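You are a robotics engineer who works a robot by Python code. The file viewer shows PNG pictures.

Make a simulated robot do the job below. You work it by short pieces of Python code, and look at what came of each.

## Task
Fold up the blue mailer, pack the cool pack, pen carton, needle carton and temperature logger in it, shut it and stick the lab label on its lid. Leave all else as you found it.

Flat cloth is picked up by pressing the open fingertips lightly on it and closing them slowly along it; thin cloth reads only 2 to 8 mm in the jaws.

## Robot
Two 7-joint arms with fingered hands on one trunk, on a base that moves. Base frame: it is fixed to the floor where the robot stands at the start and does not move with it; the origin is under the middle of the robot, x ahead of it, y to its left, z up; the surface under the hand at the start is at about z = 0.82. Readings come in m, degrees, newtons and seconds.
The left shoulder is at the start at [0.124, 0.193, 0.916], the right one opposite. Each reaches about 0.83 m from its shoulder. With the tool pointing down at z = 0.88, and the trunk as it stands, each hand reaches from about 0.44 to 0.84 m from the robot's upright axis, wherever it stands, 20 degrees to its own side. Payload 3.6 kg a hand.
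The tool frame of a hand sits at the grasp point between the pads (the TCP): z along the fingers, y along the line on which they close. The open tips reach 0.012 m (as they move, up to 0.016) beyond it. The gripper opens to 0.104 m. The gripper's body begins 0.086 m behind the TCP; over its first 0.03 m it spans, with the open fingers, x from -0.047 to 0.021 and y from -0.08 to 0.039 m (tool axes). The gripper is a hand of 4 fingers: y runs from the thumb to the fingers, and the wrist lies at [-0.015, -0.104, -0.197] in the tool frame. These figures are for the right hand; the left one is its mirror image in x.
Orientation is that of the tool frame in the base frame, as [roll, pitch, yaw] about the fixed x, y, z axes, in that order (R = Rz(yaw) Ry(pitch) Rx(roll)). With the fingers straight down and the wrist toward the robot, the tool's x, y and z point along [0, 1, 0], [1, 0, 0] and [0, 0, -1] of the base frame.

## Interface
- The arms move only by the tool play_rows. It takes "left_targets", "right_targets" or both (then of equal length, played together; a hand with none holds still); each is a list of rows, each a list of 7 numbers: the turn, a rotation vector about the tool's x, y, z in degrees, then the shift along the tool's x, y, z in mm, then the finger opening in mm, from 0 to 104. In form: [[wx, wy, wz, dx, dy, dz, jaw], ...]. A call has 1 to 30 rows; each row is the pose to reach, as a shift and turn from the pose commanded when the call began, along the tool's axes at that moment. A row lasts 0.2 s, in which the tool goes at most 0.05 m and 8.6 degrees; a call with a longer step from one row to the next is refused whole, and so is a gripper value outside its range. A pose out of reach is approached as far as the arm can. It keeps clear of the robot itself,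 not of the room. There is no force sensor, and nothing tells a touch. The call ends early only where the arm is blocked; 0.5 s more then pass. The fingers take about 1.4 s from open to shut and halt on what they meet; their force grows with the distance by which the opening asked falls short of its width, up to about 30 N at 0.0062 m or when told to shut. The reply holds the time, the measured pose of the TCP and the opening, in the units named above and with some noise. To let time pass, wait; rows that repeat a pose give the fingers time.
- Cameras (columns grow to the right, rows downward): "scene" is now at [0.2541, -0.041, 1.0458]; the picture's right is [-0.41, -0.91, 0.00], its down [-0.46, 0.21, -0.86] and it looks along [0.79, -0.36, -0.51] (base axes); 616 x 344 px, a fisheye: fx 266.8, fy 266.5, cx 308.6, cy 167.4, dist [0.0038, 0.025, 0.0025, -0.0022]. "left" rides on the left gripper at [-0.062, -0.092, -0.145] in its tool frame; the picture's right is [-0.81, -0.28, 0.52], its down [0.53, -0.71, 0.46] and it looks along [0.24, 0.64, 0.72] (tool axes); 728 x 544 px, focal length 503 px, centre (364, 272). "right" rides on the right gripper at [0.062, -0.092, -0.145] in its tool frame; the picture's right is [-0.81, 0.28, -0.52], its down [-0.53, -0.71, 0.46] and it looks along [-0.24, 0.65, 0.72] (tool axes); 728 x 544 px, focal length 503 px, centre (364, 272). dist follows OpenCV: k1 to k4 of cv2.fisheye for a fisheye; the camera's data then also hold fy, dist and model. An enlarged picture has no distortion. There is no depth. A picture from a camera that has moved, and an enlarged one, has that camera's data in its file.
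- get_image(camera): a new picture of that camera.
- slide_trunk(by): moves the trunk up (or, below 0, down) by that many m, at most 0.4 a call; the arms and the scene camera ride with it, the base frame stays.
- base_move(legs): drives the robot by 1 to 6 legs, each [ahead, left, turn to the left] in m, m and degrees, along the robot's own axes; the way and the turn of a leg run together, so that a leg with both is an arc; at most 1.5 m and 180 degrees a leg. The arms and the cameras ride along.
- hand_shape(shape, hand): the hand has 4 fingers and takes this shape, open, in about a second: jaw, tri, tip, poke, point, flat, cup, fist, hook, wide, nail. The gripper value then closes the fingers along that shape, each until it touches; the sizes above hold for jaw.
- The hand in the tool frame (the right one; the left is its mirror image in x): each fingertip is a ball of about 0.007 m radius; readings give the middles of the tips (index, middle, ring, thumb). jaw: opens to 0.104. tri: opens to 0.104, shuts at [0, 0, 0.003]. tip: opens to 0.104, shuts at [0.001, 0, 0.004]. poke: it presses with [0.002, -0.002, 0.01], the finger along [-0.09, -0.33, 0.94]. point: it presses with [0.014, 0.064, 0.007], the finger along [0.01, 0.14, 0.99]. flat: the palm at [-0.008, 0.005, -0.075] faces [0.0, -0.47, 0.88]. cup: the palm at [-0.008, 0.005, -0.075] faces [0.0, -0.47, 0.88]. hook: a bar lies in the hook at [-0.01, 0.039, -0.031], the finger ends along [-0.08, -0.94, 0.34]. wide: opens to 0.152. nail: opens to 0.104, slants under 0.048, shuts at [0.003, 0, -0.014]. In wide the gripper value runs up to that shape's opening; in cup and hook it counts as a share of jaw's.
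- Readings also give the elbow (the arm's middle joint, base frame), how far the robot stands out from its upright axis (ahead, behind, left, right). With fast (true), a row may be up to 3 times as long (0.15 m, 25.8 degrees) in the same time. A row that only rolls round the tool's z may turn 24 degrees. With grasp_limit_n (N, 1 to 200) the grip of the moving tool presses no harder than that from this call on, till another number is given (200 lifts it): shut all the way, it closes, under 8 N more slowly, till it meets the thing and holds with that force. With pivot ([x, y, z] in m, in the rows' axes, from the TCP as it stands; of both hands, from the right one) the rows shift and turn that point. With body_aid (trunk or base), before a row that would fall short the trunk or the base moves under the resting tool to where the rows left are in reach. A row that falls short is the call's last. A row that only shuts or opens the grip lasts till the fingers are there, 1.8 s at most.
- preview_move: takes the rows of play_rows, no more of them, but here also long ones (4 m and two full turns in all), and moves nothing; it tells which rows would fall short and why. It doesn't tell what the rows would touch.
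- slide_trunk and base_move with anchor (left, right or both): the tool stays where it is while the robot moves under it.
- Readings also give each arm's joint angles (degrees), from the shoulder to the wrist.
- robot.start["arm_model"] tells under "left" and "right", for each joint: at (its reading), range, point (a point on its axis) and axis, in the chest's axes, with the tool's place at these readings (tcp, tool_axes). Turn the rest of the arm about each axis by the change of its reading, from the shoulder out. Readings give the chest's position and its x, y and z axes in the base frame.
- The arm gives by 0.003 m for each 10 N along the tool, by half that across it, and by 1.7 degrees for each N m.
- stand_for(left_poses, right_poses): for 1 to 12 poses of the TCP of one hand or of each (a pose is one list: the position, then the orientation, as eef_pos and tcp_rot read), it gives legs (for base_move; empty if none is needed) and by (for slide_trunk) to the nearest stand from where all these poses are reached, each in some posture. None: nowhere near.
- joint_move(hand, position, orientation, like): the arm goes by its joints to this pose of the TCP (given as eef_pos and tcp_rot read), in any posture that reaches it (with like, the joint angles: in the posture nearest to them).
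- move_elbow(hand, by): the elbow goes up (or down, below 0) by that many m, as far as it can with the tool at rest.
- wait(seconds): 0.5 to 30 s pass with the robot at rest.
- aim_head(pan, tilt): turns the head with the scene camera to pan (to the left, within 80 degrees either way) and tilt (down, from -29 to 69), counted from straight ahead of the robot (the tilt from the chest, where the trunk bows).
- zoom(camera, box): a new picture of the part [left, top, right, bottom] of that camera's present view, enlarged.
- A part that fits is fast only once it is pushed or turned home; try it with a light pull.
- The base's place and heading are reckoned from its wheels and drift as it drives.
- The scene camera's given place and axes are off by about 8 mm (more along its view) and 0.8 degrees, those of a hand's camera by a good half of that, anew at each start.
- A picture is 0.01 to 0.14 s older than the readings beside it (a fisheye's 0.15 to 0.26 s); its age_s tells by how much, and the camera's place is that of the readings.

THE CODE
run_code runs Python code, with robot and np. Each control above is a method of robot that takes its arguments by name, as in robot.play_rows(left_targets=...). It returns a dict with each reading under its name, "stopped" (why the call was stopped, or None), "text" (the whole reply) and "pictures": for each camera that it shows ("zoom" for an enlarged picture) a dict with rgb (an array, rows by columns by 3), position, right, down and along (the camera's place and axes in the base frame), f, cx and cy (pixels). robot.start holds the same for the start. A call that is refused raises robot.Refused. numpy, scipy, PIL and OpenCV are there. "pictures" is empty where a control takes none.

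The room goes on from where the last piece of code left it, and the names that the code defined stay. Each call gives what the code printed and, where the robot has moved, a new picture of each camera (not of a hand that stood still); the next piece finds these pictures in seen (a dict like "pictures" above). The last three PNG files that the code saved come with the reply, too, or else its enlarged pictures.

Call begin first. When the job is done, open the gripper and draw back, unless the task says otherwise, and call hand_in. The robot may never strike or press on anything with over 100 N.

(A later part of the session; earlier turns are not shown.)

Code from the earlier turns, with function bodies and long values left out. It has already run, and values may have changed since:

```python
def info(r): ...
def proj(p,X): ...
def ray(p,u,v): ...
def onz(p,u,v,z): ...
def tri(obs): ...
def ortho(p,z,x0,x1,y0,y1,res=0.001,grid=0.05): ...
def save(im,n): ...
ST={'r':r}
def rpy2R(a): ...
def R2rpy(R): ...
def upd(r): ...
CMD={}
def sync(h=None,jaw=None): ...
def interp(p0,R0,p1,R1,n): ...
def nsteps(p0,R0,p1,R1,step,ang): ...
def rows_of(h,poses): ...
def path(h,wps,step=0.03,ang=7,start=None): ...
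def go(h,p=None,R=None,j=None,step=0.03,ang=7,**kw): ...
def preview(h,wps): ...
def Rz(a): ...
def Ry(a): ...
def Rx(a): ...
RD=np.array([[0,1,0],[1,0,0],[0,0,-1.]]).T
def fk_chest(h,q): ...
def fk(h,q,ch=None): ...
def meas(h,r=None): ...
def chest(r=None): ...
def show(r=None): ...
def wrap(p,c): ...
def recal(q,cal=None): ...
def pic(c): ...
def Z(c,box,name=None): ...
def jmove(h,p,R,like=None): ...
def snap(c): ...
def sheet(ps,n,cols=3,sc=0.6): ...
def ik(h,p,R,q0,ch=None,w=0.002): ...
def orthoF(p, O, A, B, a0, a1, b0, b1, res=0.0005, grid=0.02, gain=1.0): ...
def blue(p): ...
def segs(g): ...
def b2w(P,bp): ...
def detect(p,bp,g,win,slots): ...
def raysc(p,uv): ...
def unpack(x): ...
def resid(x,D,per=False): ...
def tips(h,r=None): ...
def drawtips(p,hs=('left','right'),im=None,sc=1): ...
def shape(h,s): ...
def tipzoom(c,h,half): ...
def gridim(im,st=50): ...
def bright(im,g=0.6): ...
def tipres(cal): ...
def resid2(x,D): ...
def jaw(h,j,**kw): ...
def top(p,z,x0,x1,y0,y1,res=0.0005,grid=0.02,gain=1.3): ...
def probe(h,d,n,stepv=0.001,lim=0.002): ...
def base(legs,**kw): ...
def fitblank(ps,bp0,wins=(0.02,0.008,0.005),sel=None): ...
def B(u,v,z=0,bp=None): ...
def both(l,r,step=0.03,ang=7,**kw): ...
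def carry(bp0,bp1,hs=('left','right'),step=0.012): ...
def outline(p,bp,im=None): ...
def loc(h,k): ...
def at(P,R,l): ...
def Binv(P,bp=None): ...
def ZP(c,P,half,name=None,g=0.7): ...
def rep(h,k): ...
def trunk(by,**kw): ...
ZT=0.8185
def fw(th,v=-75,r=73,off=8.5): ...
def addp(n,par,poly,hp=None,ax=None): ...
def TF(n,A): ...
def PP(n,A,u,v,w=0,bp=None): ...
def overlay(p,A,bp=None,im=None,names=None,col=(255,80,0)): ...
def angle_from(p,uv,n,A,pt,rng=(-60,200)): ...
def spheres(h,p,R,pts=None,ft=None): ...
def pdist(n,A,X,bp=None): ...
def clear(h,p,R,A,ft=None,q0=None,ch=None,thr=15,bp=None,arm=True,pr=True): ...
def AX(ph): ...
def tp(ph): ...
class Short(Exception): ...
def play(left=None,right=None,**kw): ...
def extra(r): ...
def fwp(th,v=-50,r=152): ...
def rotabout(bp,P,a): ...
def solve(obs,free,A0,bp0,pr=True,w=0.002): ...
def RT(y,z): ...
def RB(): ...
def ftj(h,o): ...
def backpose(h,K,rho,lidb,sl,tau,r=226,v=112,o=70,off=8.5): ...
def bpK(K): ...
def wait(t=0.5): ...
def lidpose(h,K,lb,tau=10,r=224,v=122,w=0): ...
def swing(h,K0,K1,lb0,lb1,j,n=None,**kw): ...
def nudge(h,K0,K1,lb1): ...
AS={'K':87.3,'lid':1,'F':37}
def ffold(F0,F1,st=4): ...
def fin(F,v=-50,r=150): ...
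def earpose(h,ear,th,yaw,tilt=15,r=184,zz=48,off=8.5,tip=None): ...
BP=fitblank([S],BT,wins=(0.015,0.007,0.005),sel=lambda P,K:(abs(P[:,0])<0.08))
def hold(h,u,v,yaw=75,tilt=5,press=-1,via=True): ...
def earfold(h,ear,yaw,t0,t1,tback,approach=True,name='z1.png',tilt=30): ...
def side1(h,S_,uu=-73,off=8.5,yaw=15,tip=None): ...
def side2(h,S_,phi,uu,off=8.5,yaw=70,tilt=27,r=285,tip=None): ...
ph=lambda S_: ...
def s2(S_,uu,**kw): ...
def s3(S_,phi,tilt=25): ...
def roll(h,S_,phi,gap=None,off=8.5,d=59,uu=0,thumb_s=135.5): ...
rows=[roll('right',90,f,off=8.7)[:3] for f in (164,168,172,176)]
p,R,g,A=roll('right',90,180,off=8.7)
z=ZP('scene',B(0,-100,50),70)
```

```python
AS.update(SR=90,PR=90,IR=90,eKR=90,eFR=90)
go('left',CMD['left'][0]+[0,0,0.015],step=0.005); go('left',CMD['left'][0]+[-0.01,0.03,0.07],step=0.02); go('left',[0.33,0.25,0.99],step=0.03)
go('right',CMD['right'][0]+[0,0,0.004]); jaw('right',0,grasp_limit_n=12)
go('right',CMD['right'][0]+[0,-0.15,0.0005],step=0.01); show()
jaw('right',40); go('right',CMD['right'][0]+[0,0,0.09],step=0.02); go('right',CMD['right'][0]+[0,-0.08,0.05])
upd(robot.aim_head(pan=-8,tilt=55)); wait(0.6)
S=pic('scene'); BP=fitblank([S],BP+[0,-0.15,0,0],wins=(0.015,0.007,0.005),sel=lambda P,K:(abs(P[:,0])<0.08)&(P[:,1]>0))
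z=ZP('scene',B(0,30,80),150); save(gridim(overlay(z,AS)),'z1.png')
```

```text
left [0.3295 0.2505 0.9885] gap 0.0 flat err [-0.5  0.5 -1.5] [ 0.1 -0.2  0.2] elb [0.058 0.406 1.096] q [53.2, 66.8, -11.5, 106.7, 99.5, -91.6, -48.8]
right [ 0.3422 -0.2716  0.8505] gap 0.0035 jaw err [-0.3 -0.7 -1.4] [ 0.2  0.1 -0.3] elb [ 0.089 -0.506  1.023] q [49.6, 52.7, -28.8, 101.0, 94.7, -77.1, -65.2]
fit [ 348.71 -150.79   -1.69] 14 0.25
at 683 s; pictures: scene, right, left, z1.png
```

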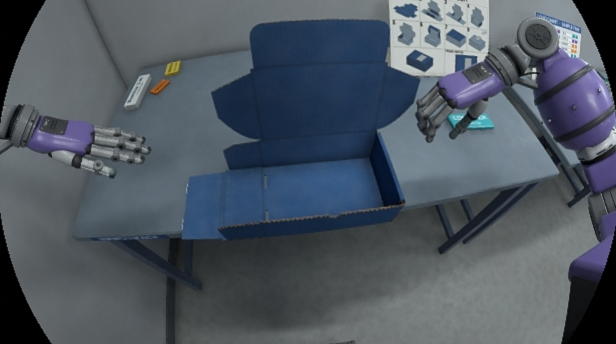

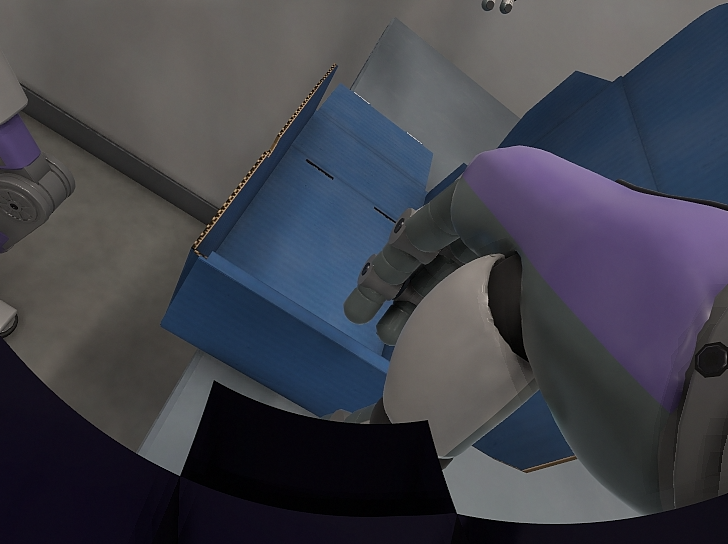

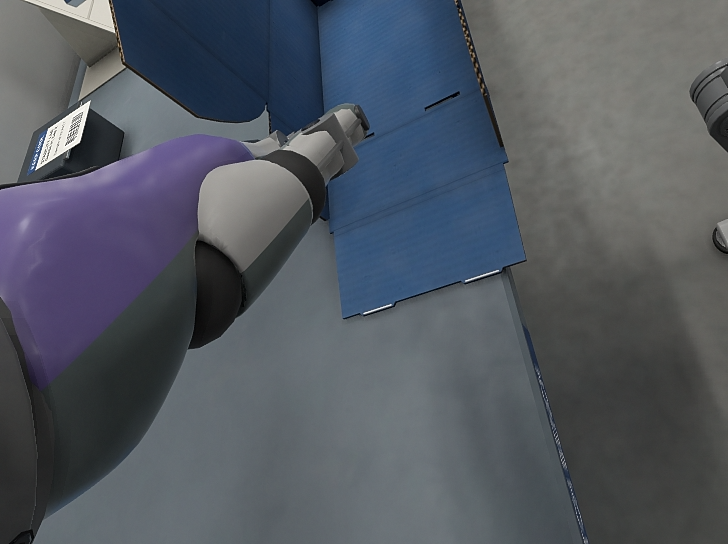

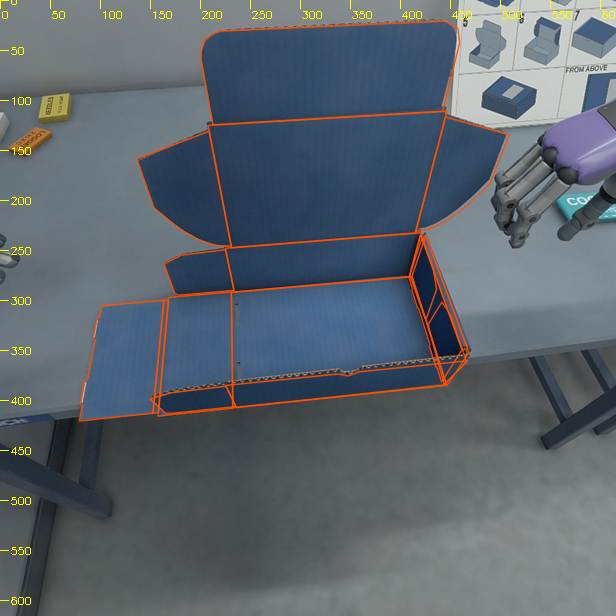

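```python
AS['F']=87
go('right',[0.36,-0.40,1.02],Rz(70)@Ry(-5)@RD)
shape('right','flat'); go('left',[0.36,0.2,0.99],Rz(-60)@Ry(-20)@RD); shape('left','point'); wait(0.8)
for t in (10,15,20):
    R=RB()@Rz(75)@Ry(t)@RD; clear('right',at(B(25,12,9),R,loc('right',1)),R,AS,ST['r']['right_fingertips'],thr=20)
li=loc('left',0)
p,R,A=earpose('left','eKL',-14,80,tilt=30,tip=li)
print(preview('left',[(p+[0,0.07,0.06],R),(p+[0,0.04,0],R),(p,R)]+[earpose('left','eKL',t,80,tilt=30,tip=li)[:2] for t in (30,60,90,120)]))
```

```text
('q', [51, 48, -36, 113, 68, -77, -31], 'e 0 0.0', 'elb', [0.1, -0.49, 1.0]) {'f0/base': 5, 'f1/base': -1, 'f2/base': 6, 'th/SR': 20, 'th/PR': 15, 'th/IR': 15, 'f0/table': 8, 'f1/table': 2, 'f2/table': 9}
('q', [55, 47, -38, 114, 65, -84, -27], 'e 0 0.0', 'elb', [0.12, -0.48, 1.01]) {'f0/base': 6, 'f1/base': -1, 'f2/base': 6, 'f0/table': 9, 'f1/table': 2, 'f2/table': 9}
('q', [59, 44, -41, 114, 63, -90, -24], 'e 0 0.0', 'elb', [0.13, -0.47, 1.01]) {'f0/base': 7, 'f1/base': -1, 'f2/base': 7, 'f0/table': 10, 'f1/table': 2, 'f2/table': 10}
every row is in reach
left fingertips at the last pose, as now bent (base frame): [[0.366, -0.108, 0.871], [0.39, -0.018, 0.887], [0.405, -0.013, 0.89], [0.362, -0.066, 0.878]]
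at 688 s; pictures: scene, right, left
```

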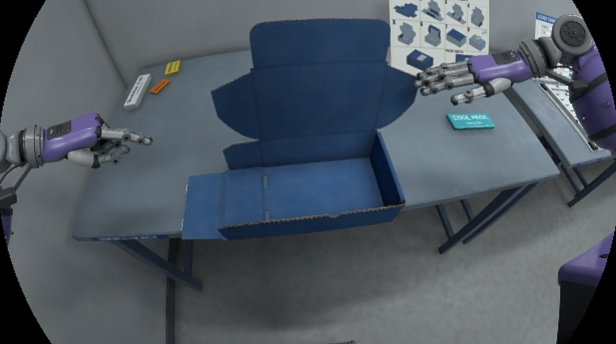

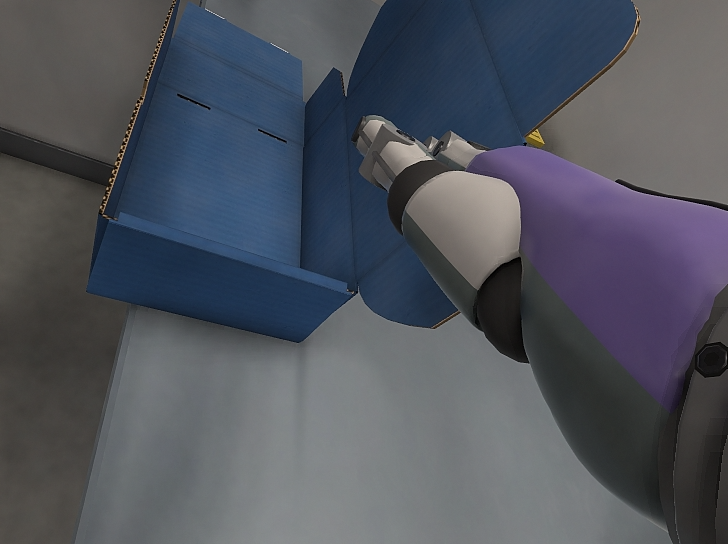

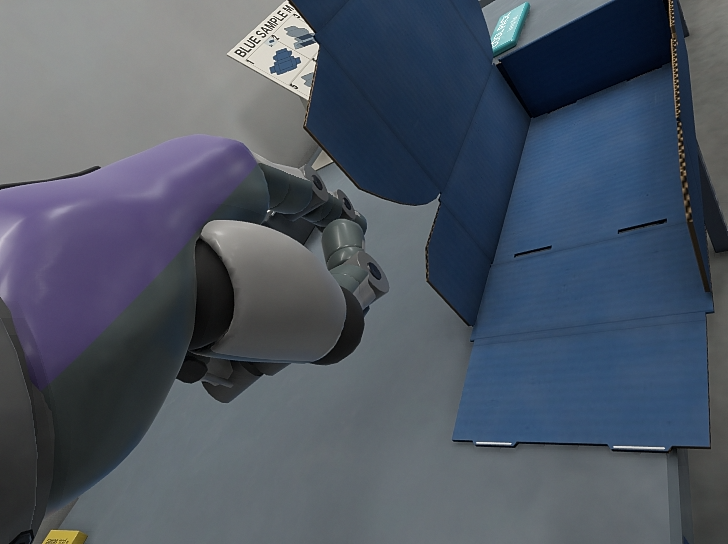

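```python
L=pic('left'); print(Binv(onz(L,668,470,ZT)),Binv(onz(L,678,470,ZT-0.004)),Binv(onz(L,710,446,ZT+0.003)),Binv(onz(L,453,440,ZT+0.003)))
z=Z('left',[500,30,700,140]); save(bright(z['rgb'],0.5),'z3.png')
hold('right',25,12,tilt=13)
earfold('left','eKL',80,-14,120,66); AS['eKL']=84
z=ZP('scene',B(0,110,40),75); save(gridim(overlay(z,AS)),'z2.png')
```

```text
[-55.9906 307.7005   0.    ] [-59.5257 305.4066  -4.    ] [-75.5674 295.0838   3.    ] [ 75.6982 297.7324   3.    ]
('q', [53, 47, -37, 114, 66, -81, -29], 'e 0 0.0', 'elb', [0.11, -0.48, 1.0]) {'f0/base': 6, 'f1/base': -1, 'f2/base': 6, 'f0/table': 9, 'f1/table': 2, 'f2/table': 9}
tip [25.9 17.6  9.3] err [1.3 1.7 3.3] [-0.0101  0.109  -0.0229]
at 709 s; pictures: scene, right, left, z3.png, z1.png, z2.png
```

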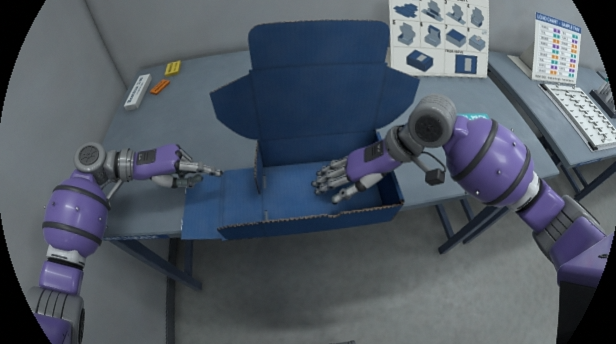

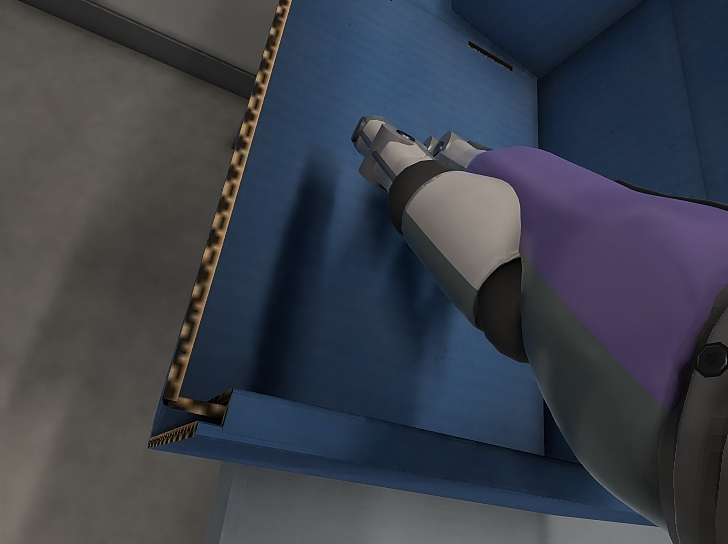

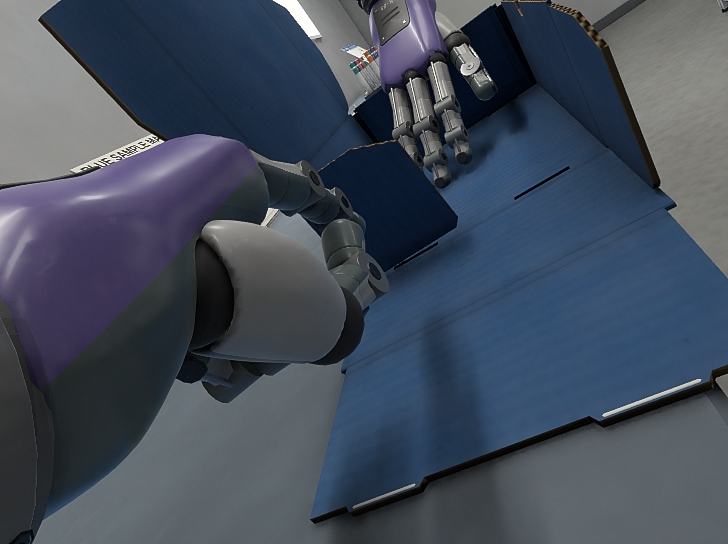

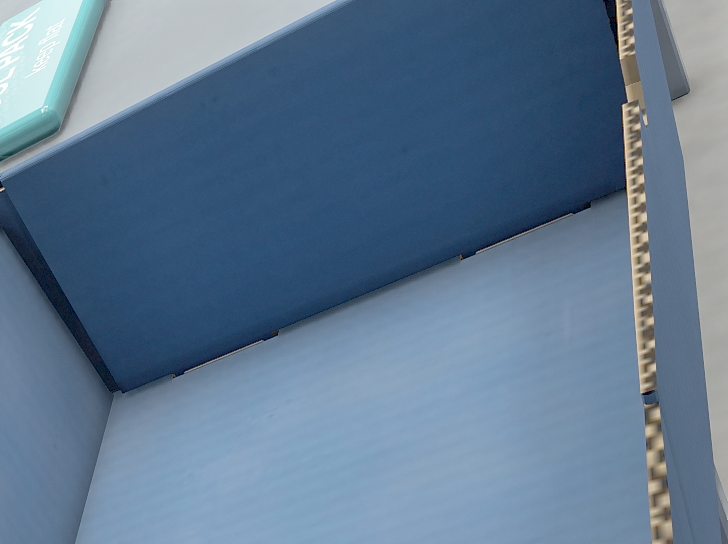

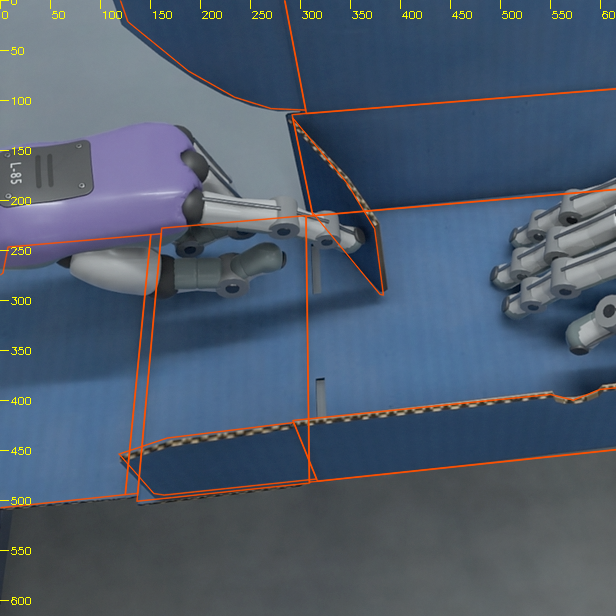

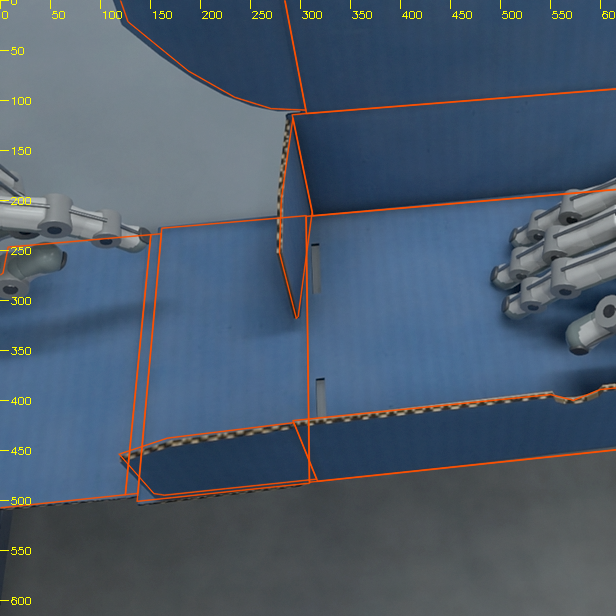

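```python
import inspect
show()
print(AS, BP)
p=pic('scene'); save(overlay(p,AS),'z1.png')
```

```text
left [0.3944 0.1088 0.851 ] gap 0.0961 point err [ 1.9 -0.7  0.8] [-0.2  0.3 -0.1] elb [0.093 0.305 0.965] q [47.1, 36.6, -14.3, 80.3, 104.9, -80.1, -80.3]
right [ 0.3342 -0.2363  0.8276] gap 0.0963 flat err [1.5 3.3 4.4] [ 2.3 -0.9  0.4] elb [ 0.107 -0.492  1.01 ] q [53.4, 49.5, -39.8, 112.9, 68.3, -75.7, -30.0]
{'K': 85.5, 'lid': 0.5, 'F': 87, 'eKR': 90, 'eFR': 90, 'SR': 90, 'PR': 90, 'IR': 90, 'eKL': 84} [ 0.3487 -0.1508  0.8213 -1.6914]
at 709 s; pictures: z1.png
```

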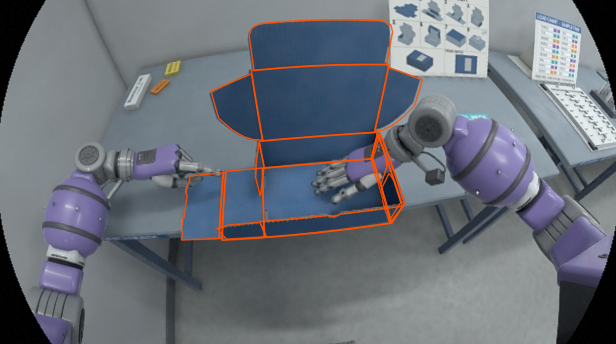

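```python
go('left',CMD['left'][0]+[0,0.03,0.07]); earfold('left','eFL',70,-12,120,66); AS['eFL']=84
show()
save(overlay(ZP('scene',B(0,110,40),100),AS),'z2.png')
```

```text
left [0.3191 0.1118 0.8508] gap 0.0959 point err [0.1 1.8 0.3] [-0.  -0.   0.1] elb [-0.013  0.323  0.955] q [21.8, 41.2, -1.1, 104.9, 102.9, -67.3, -71.8]
right [ 0.3343 -0.2369  0.8275] gap 0.0963 flat err [1.6 2.7 4.3] [ 2.2 -0.9  0.4] elb [ 0.108 -0.488  1.016] q [53.4, 49.5, -39.9, 112.8, 68.2, -75.6, -30.1]
at 724 s; pictures: scene, left, z1.png, z2.png
```

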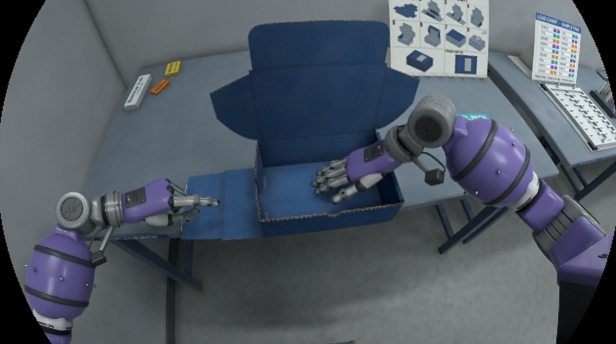

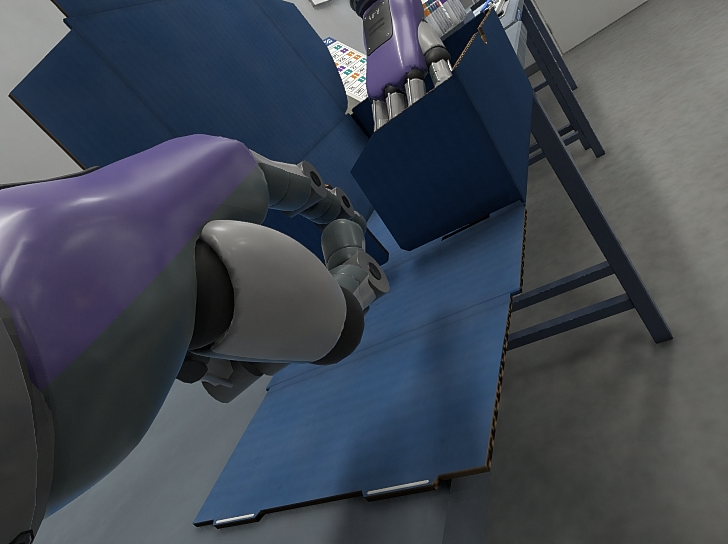

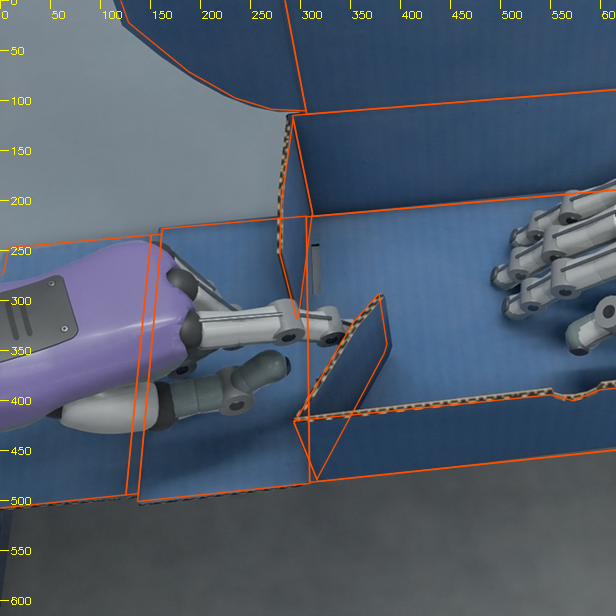

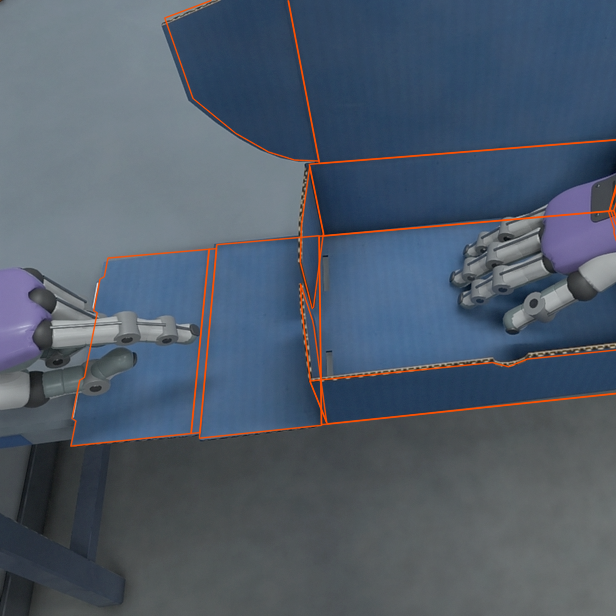

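```python
go('left',CMD['left'][0]+[0,0.04,0.08]); shape('left','nail'); wait(0.7); jaw('left',52); wait(0.5); sync('left')
lt=loc('left',3); print(lt)
p,R,A=side2('left',0,0,-78,off=15,r=315,tip=lt)
print(p, [np.round(Binv(p+R@loc('left',k)),1) for k in range(4)])
print(preview('left',[(p+[0,0,0.07],R),(p,R)]))
for S_,uu in ((0,-70),(20,-68),(40,-64),(55,-61)):
    p_,R_,A_=side2('left',S_,ph(S_),uu,r=287,tip=lt); print(S_,np.round(p_,3),[np.round(Binv(p_+R_@loc('left',k)),1) for k in range(4)])
go('left',p+[0,0,0.07],R); wait(0.5); show()
```

```text
[-0.0004 -0.0328 -0.0121]
[0.2913 0.1335 0.8091] [array([-57.7, 259.8,  16.2]), array([-66. , 309.2,  30.5]), array([-53.3, 320.9,  36. ]), array([-78. , 315. , -13.5])]
every row is in reach
left fingertips at the last pose, as now bent (base frame): [[0.311, 0.066, 0.834], [0.313, 0.116, 0.85], [0.327, 0.125, 0.855], [0.302, 0.124, 0.805]]
0 [0.299 0.105 0.816] [array([-49.7, 231.8,  22.7]), array([-58. , 281.2,  37. ]), array([-45.3, 292.9,  42.5]), array([-70., 287.,  -7.])]
20 [0.3   0.091 0.89 ] [array([-47.7, 217.6,  97.3]), array([-56. , 267. , 111.7]), array([-43.3, 278.7, 117.2]), array([-68. , 272.8,  67.6])]
40 [0.303 0.049 0.944] [array([-43.7, 175.4, 151.3]), array([-52. , 224.8, 165.7]), array([-39.3, 236.5, 171.2]), array([-64. , 230.6, 121.7])]
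55 [0.305 0.014 0.967] [array([-40.7, 140.7, 174.3]), array([-49. , 190.1, 188.7]), array([-36.3, 201.8, 194.2]), array([-61. , 195.9, 144.7])]
left [0.2913 0.1353 0.8802] gap 0.0516 nail err [0.  1.8 1.1] [0.1 0.3 0.1] elb [-0.038  0.352  0.983] q [15.3, 47.3, 5.6, 112.7, 105.0, -67.6, -66.9]
right [ 0.3344 -0.2366  0.8275] gap 0.0963 flat err [1.8 2.9 4.3] [ 2.2 -1.   0.3] elb [ 0.104 -0.49   1.011] q [53.4, 49.4, -39.9, 112.8, 68.2, -75.7, -30.0]
at 731 s; pictures: scene, left
```

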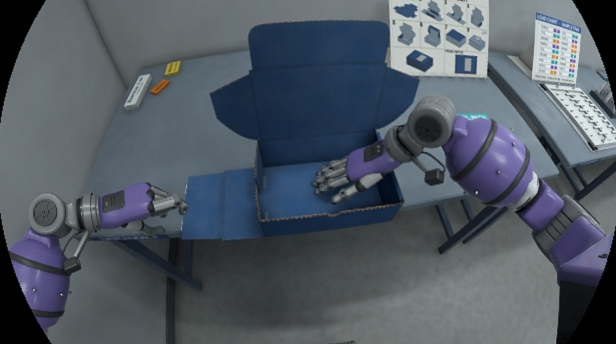

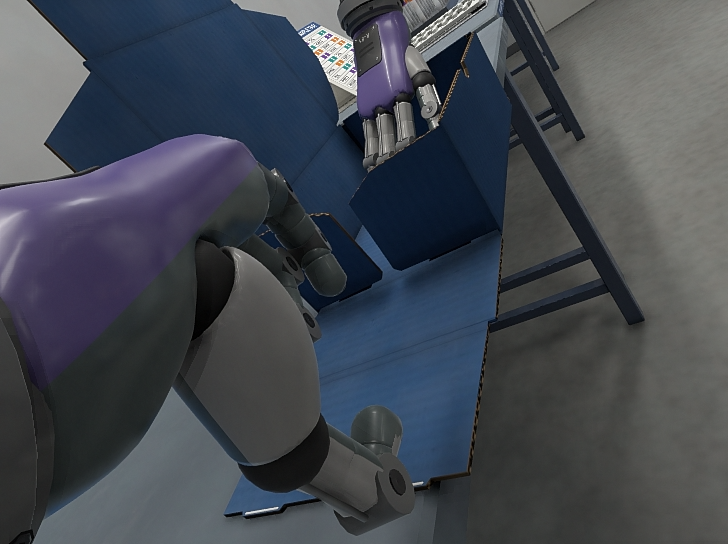

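```python
sync('left')
p,R,A=side2('left',0,0,-80,off=15,r=317,tip=lt)
go('left',p+[0,0,0.03],R,step=0.02); go('left',p,R,step=0.01); wait(0.5); rep('left',3)
pl=pic('left'); save(overlay(pl,AS),'z1.png')
save(overlay(ZP('scene',B(-60,290,0),50),AS),'z2.png')
```

```text
tip [-81.  317.  -14.9] err [-1.1 -0.7 -1.1] [ 0.     -0.0335 -0.0122]
at 733 s; pictures: scene, left, z1.png, z2.png
```

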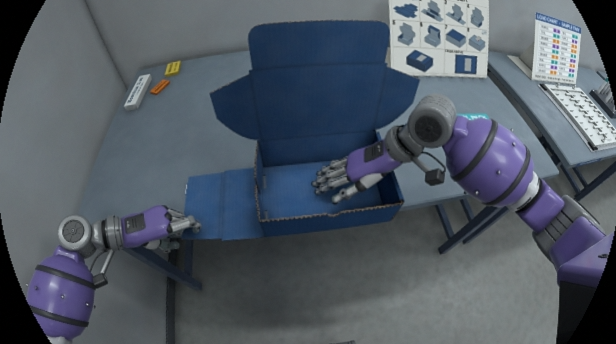

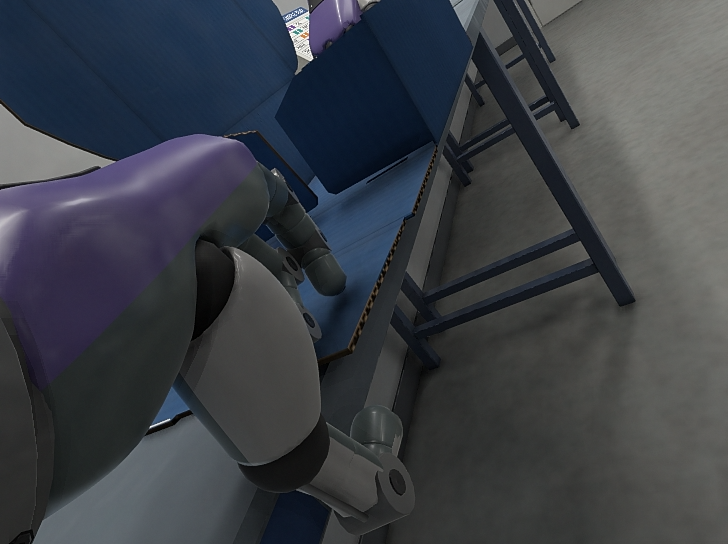

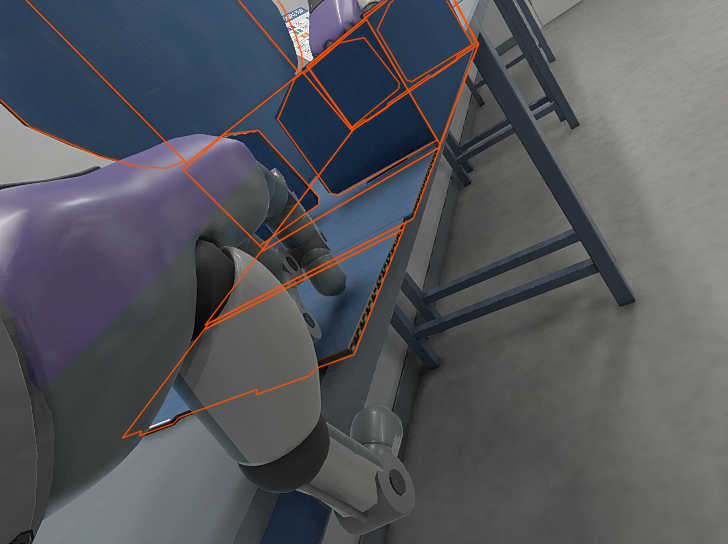

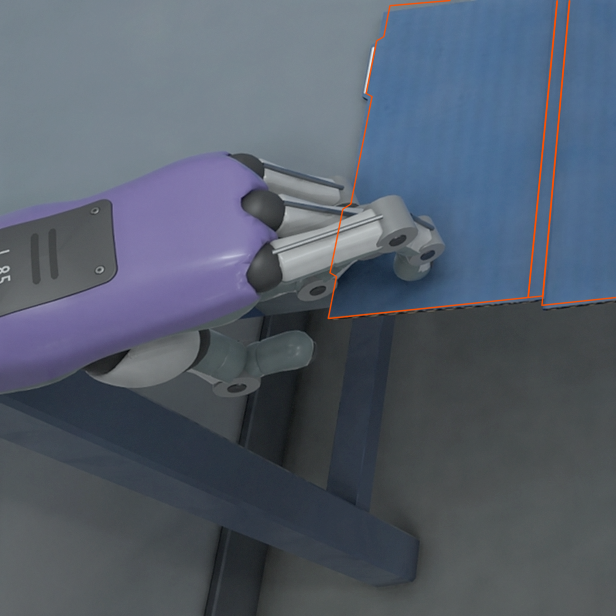

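```python
lt=loc('left',3)
p,R,A=side2('left',0,0,-70,off=13,r=287,tip=lt); go('left',p,R,step=0.01); wait(0.5); rep('left',3)
rows=[(*side2('left',S_,ph(S_),uu,r=285,tip=lt)[:2],52) for S_,uu in ((0,-69.5),(2,-69),(4,-68.5),(6,-68),(9,-67),(12,-66),(15,-65))]
play(left=rows); wait(0.5); rep('left',3)
A=side2('left',15,ph(15),-65,tip=lt)[2]
pl=pic('left'); save(overlay(pl,A),'z1.png')
save(overlay(ZP('scene',B(0,200,40),130),A),'z2.png')
```

```text
tip [-70.5 286.6 -12.6] err [-0.5 -0.4 -1. ] [ 0.     -0.0335 -0.0122]
tip [-66.3 277.9  49.7] err [-1.2 -0.2  0.9] [ 0.     -0.0335 -0.0122]
at 737 s; pictures: scene, left, z1.png, z2.png
```

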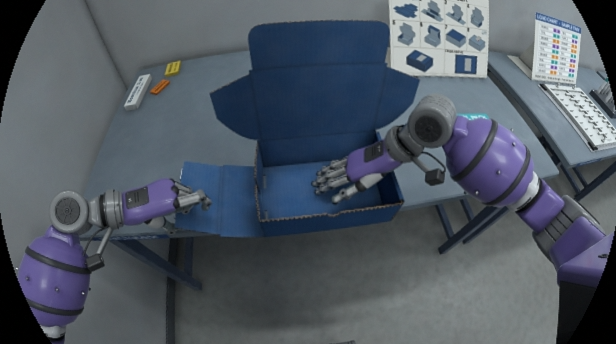

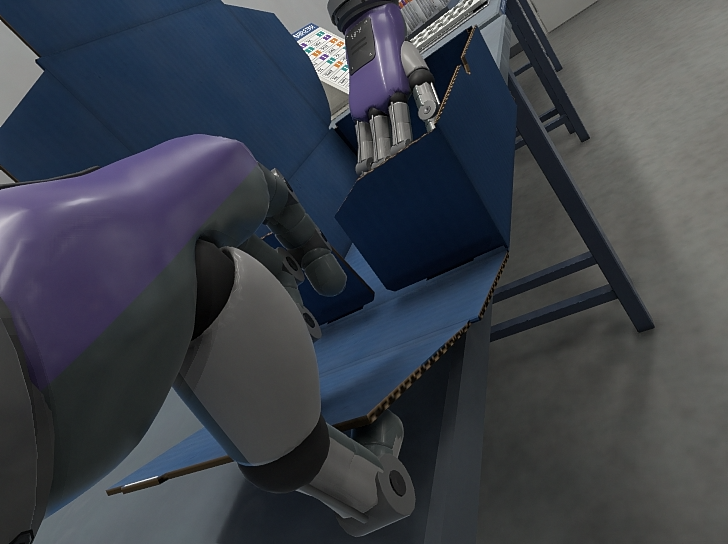

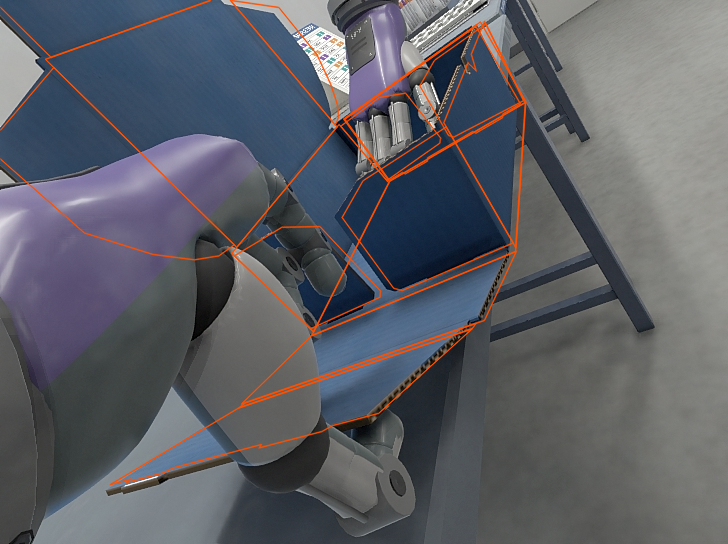

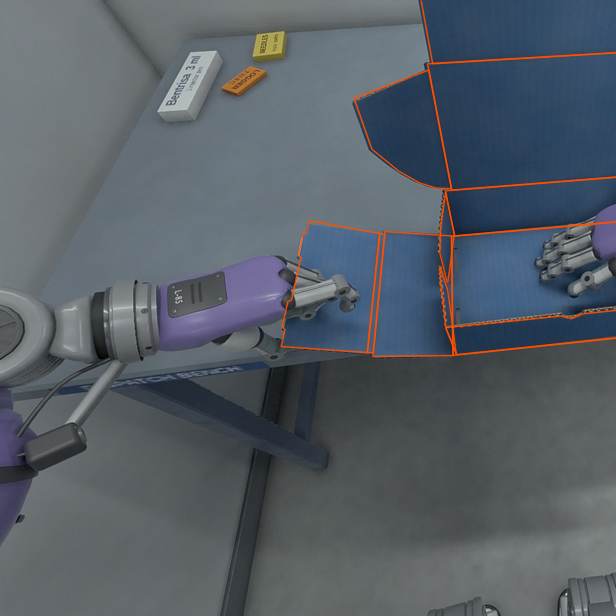

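```python
rows=[(*side2('left',S_,ph(S_),np.interp(S_,[15,30],[-65,-61]),r=285,tip=lt)[:2],52) for S_ in np.arange(18,55.1,3.7)]
play(left=rows); wait(0.7); rep('left',3)
A=side2('left',55,26,-61,tip=lt)[2]
pl=pic('left'); save(overlay(pl,A),'z1.png')
save(overlay(ZP('scene',B(0,150,60),130),A),'z2.png')
```

```text
tip [-65.5 196.6 142.6] err [-1.7  0.2  0.6] [-0.0023 -0.0353 -0.0125]
at 741 s; pictures: scene, left, z1.png, z2.png
```

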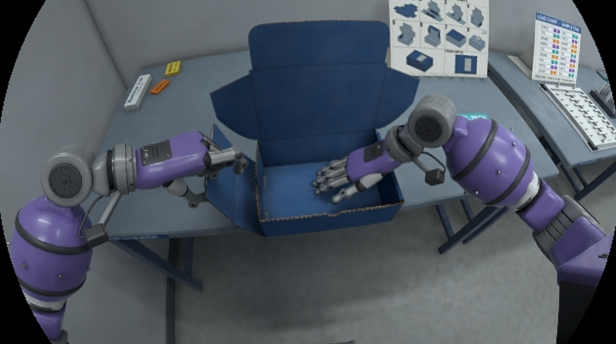

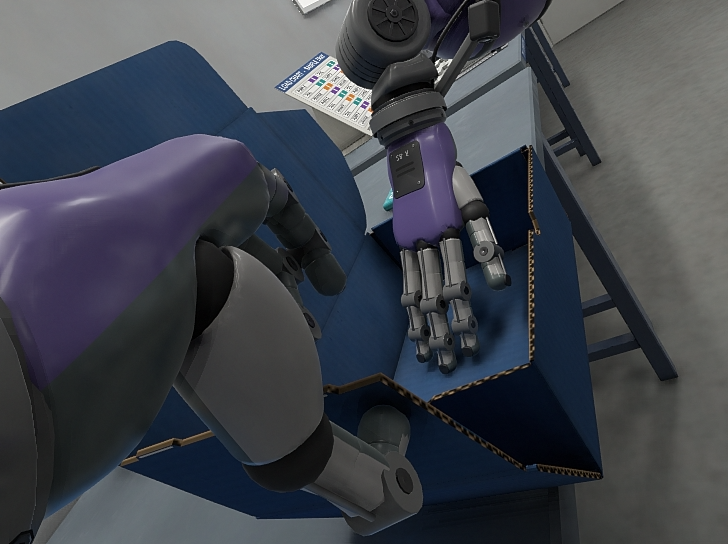

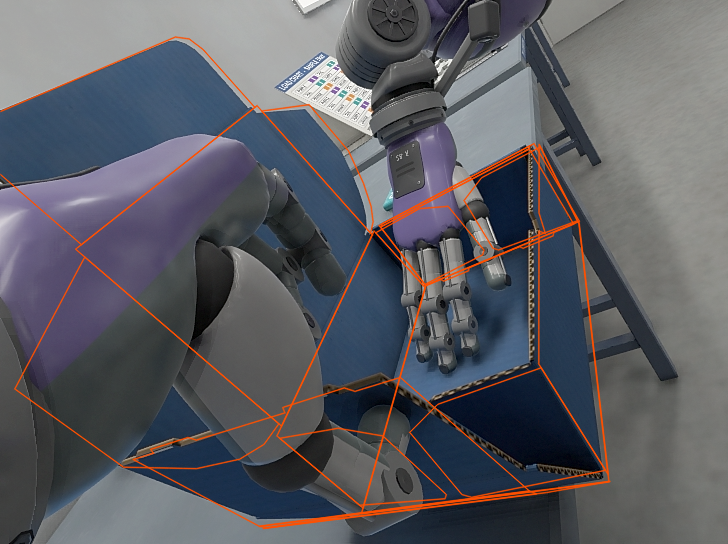

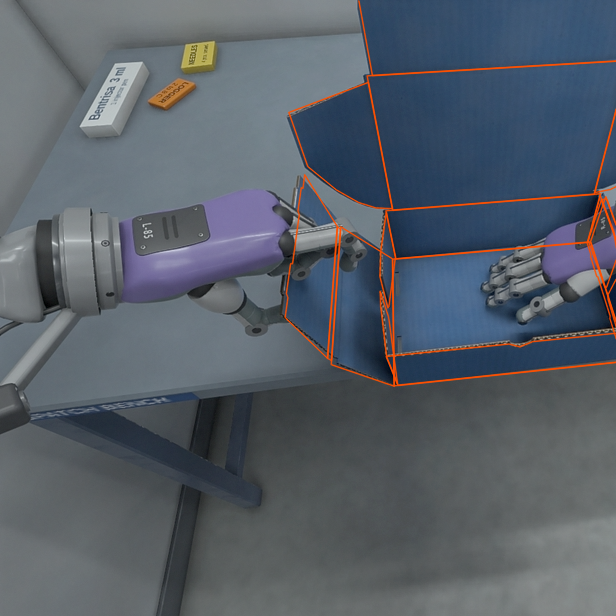

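```python
rows=[(*side2('left',S_,f_,-61,r=285,tip=lt)[:2],52) for S_,f_ in zip(np.linspace(51,17,9),np.linspace(23,0,9))]
play(left=rows); wait(0.7); rep('left',3)
A={**AS,'SL':24,'PL':1,'IL':1}
pl=pic('left'); save(overlay(pl,A),'z1.png')
zs=ZP('scene',B(0,200,40),130); save(gridim(overlay(zs,A)),'z2.png')
```

```text
tip [-61.9 278.   39.6] err [-1.5 -2.5  0.2] [ 0.0006 -0.0335 -0.0117]
at 744 s; pictures: scene, left, z1.png, z2.png
```

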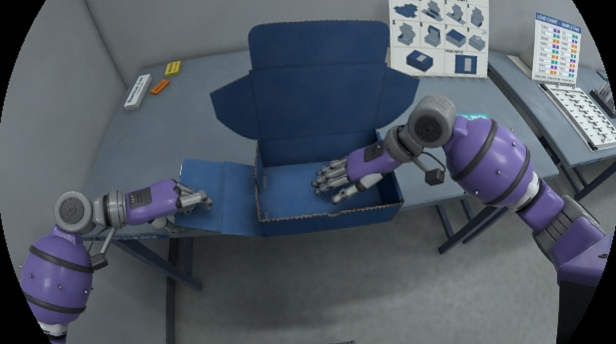

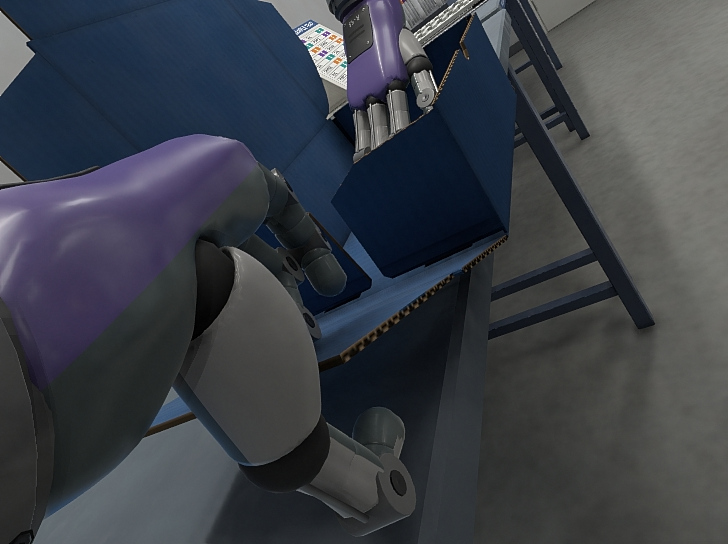

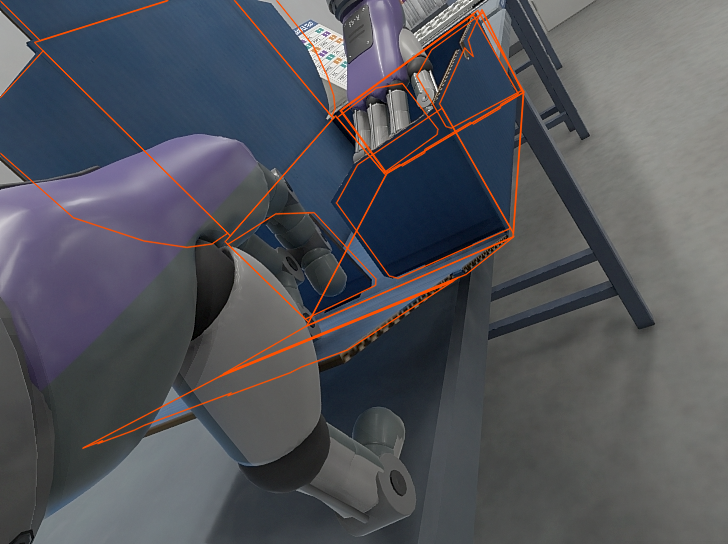

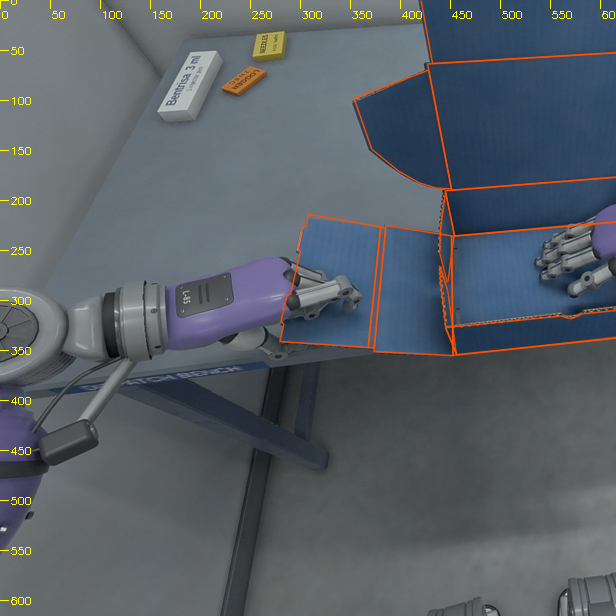

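```python
sync('left')
p,R,A=side2('left',18.5,0,-61,r=296,tip=lt); go('left',p,R,step=0.015)
p,R,A=side2('left',18.5,0,12,r=296,yaw=88,tip=lt)
seq=[(p,R)]+[side2('left',S_,f_,12,yaw=88,tilt=25,r=285,tip=lt)[:2] for S_,f_ in ((24,2),(45,20),(70,26),(90,26))]+[side2('left',90,f_,12,yaw=88,tilt=t_,r=285,tip=lt)[:2] for f_,t_ in ((55,15),(84,5))]
print(preview('left',seq))
go('left',p,R,step=0.015,ang=4); wait(0.4); rep('left',3); show()
for S_,f_,t_ in ((45,20,25),(70,26,25),(90,26,25),(90,55,15),(90,84,5)):
    p_,R_,A_=side2('left',S_,f_,12,yaw=88,tilt=t_,r=285,tip=lt); print(S_,f_); clear('left',p_,R_,A_,ST['r']['left_fingertips'],thr=12)
```

```text
every row is in reach
left fingertips at the last pose, as now bent (base frame): [[0.334, -0.214, 0.929], [0.35, -0.175, 0.961], [0.366, -0.174, 0.969], [0.345, -0.148, 0.924]]
tip [ 13.5 291.6  45.8] err [ 0.6  1.9 -1.1] [ 0.0006 -0.0335 -0.0117]
left [0.3701 0.1051 0.8691] gap 0.0524 nail err [ 0.7  1.9 -1.1] [-0.   0.  -0.4] elb [0.096 0.311 0.976] q [48.9, 38.3, -16.0, 84.5, 104.5, -86.5, -78.7]
right [ 0.3334 -0.2372  0.8267] gap 0.0963 flat err [0.7 2.3 3.5] [ 2.1 -0.9  0.3] elb [ 0.105 -0.491  1.013] q [53.4, 49.5, -39.9, 112.8, 68.2, -75.6, -30.0]
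45 20
('q', [55, 36, -19, 100, 100, -83, -58], 'e 0 0.0', 'elb', [0.12, 0.3, 0.98]) {'th/IL': 0}
70 26
('q', [60, 29, -23, 105, 93, -81, -47], 'e 0 0.0', 'elb', [0.15, 0.27, 0.98]) {'th/IL': 0}
90 26
('q', [61, 22, -27, 105, 86, -80, -42], 'e 0 0.0', 'elb', [0.17, 0.23, 0.97]) {'th/IL': 0}
90 55
('q', [64, 16, -33, 104, 74, -84, -37], 'e 0 0.0', 'elb', [0.18, 0.2, 0.97]) {'th/IL': 0}
90 84
('q', [65, 12, -39, 100, 64, -88, -35], 'e 0 0.0', 'elb', [0.19, 0.17, 0.97]) {'th/IL': 0}
at 746 s; pictures: scene, left
```

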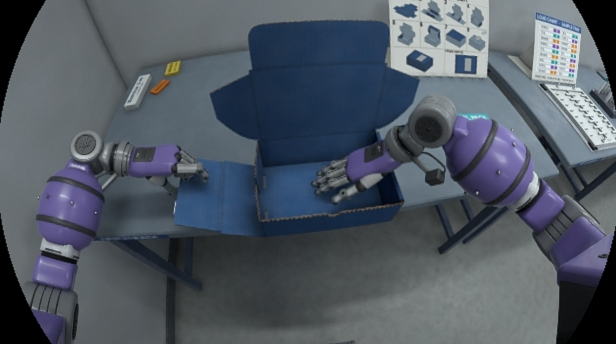

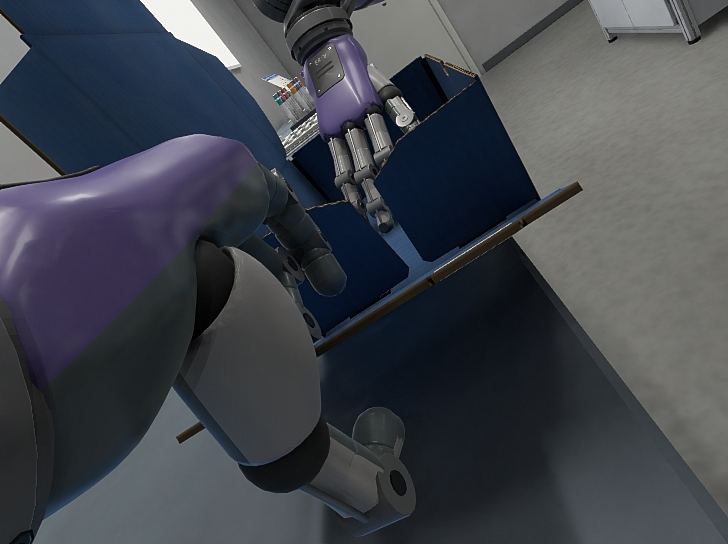

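```python
lt=loc('left',3)
go('left',*side2('left',20,0,12,r=285,yaw=88,tilt=26,tip=lt)[:2],step=0.01)
rows=[(*side2('left',S_,np.interp(S_,[24,57],[2,26]),12,yaw=88,tilt=25,r=285,tip=lt)[:2],52) for S_ in np.linspace(24,80,15)]
play(left=rows); wait(0.6); rep('left',3)
A=side2('left',80,26,12,tip=lt)[2]
pl=pic('left'); save(overlay(pl,A),'z1.png')
zs=ZP('scene',B(0,110,60),110); save(gridim(overlay(zs,A)),'z2.png')
```

```text
tip [ 10.3 132.7 159. ] err [ 0.1  1.9 -0.8] [-0.0013 -0.0343 -0.0132]
at 752 s; pictures: scene, left, z1.png, z2.png
```

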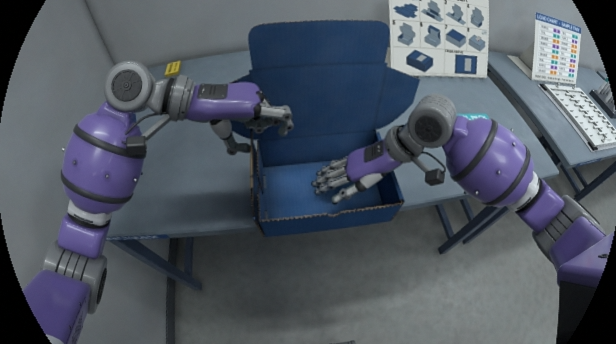

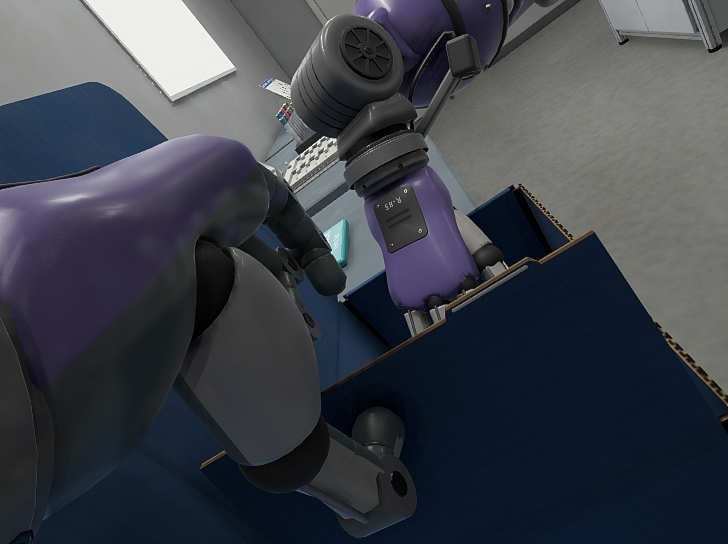

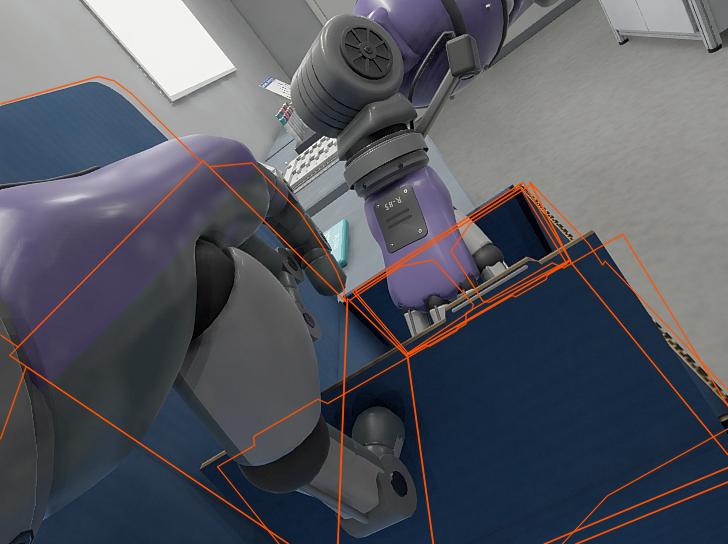

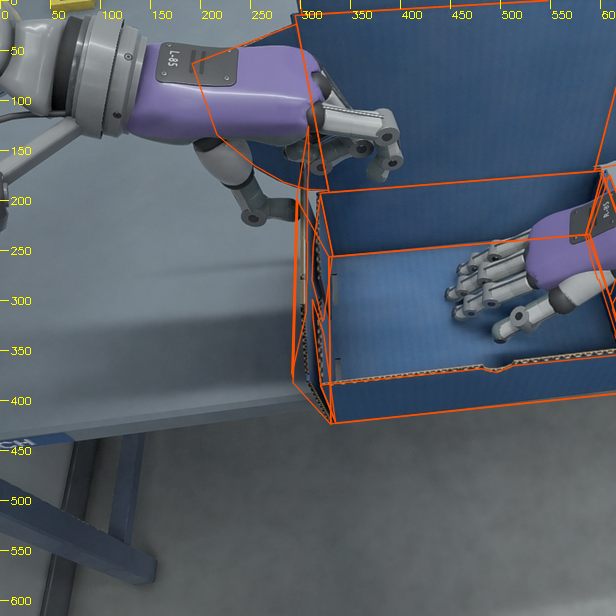

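```python
rows=[(*side2('left',S_,26,12,yaw=88,tilt=25,r=285,tip=lt)[:2],52) for S_ in (83.5,87,90)]
rows+=[(*side2('left',90,f_,12,yaw=88,tilt=np.interp(f_,[26,84],[25,5]),r=285,tip=lt)[:2],52) for f_ in np.linspace(31,84,11)]
play(left=rows); wait(0.8); rep('left',3)
A=side2('left',90,84,12,tip=lt)[2]; A.update(eKL=90,eFL=90)
pl=pic('left'); save(overlay(pl,A),'z1.png')
zs=ZP('scene',B(0,90,60),110); save(gridim(overlay(zs,A)),'z2.png')
```

```text
tip [  9.8  56.1 105.7] err [ 1.   1.1 -0.1] [-0.0027 -0.0343 -0.0121]
at 756 s; pictures: scene, left, z1.png, z2.png
```

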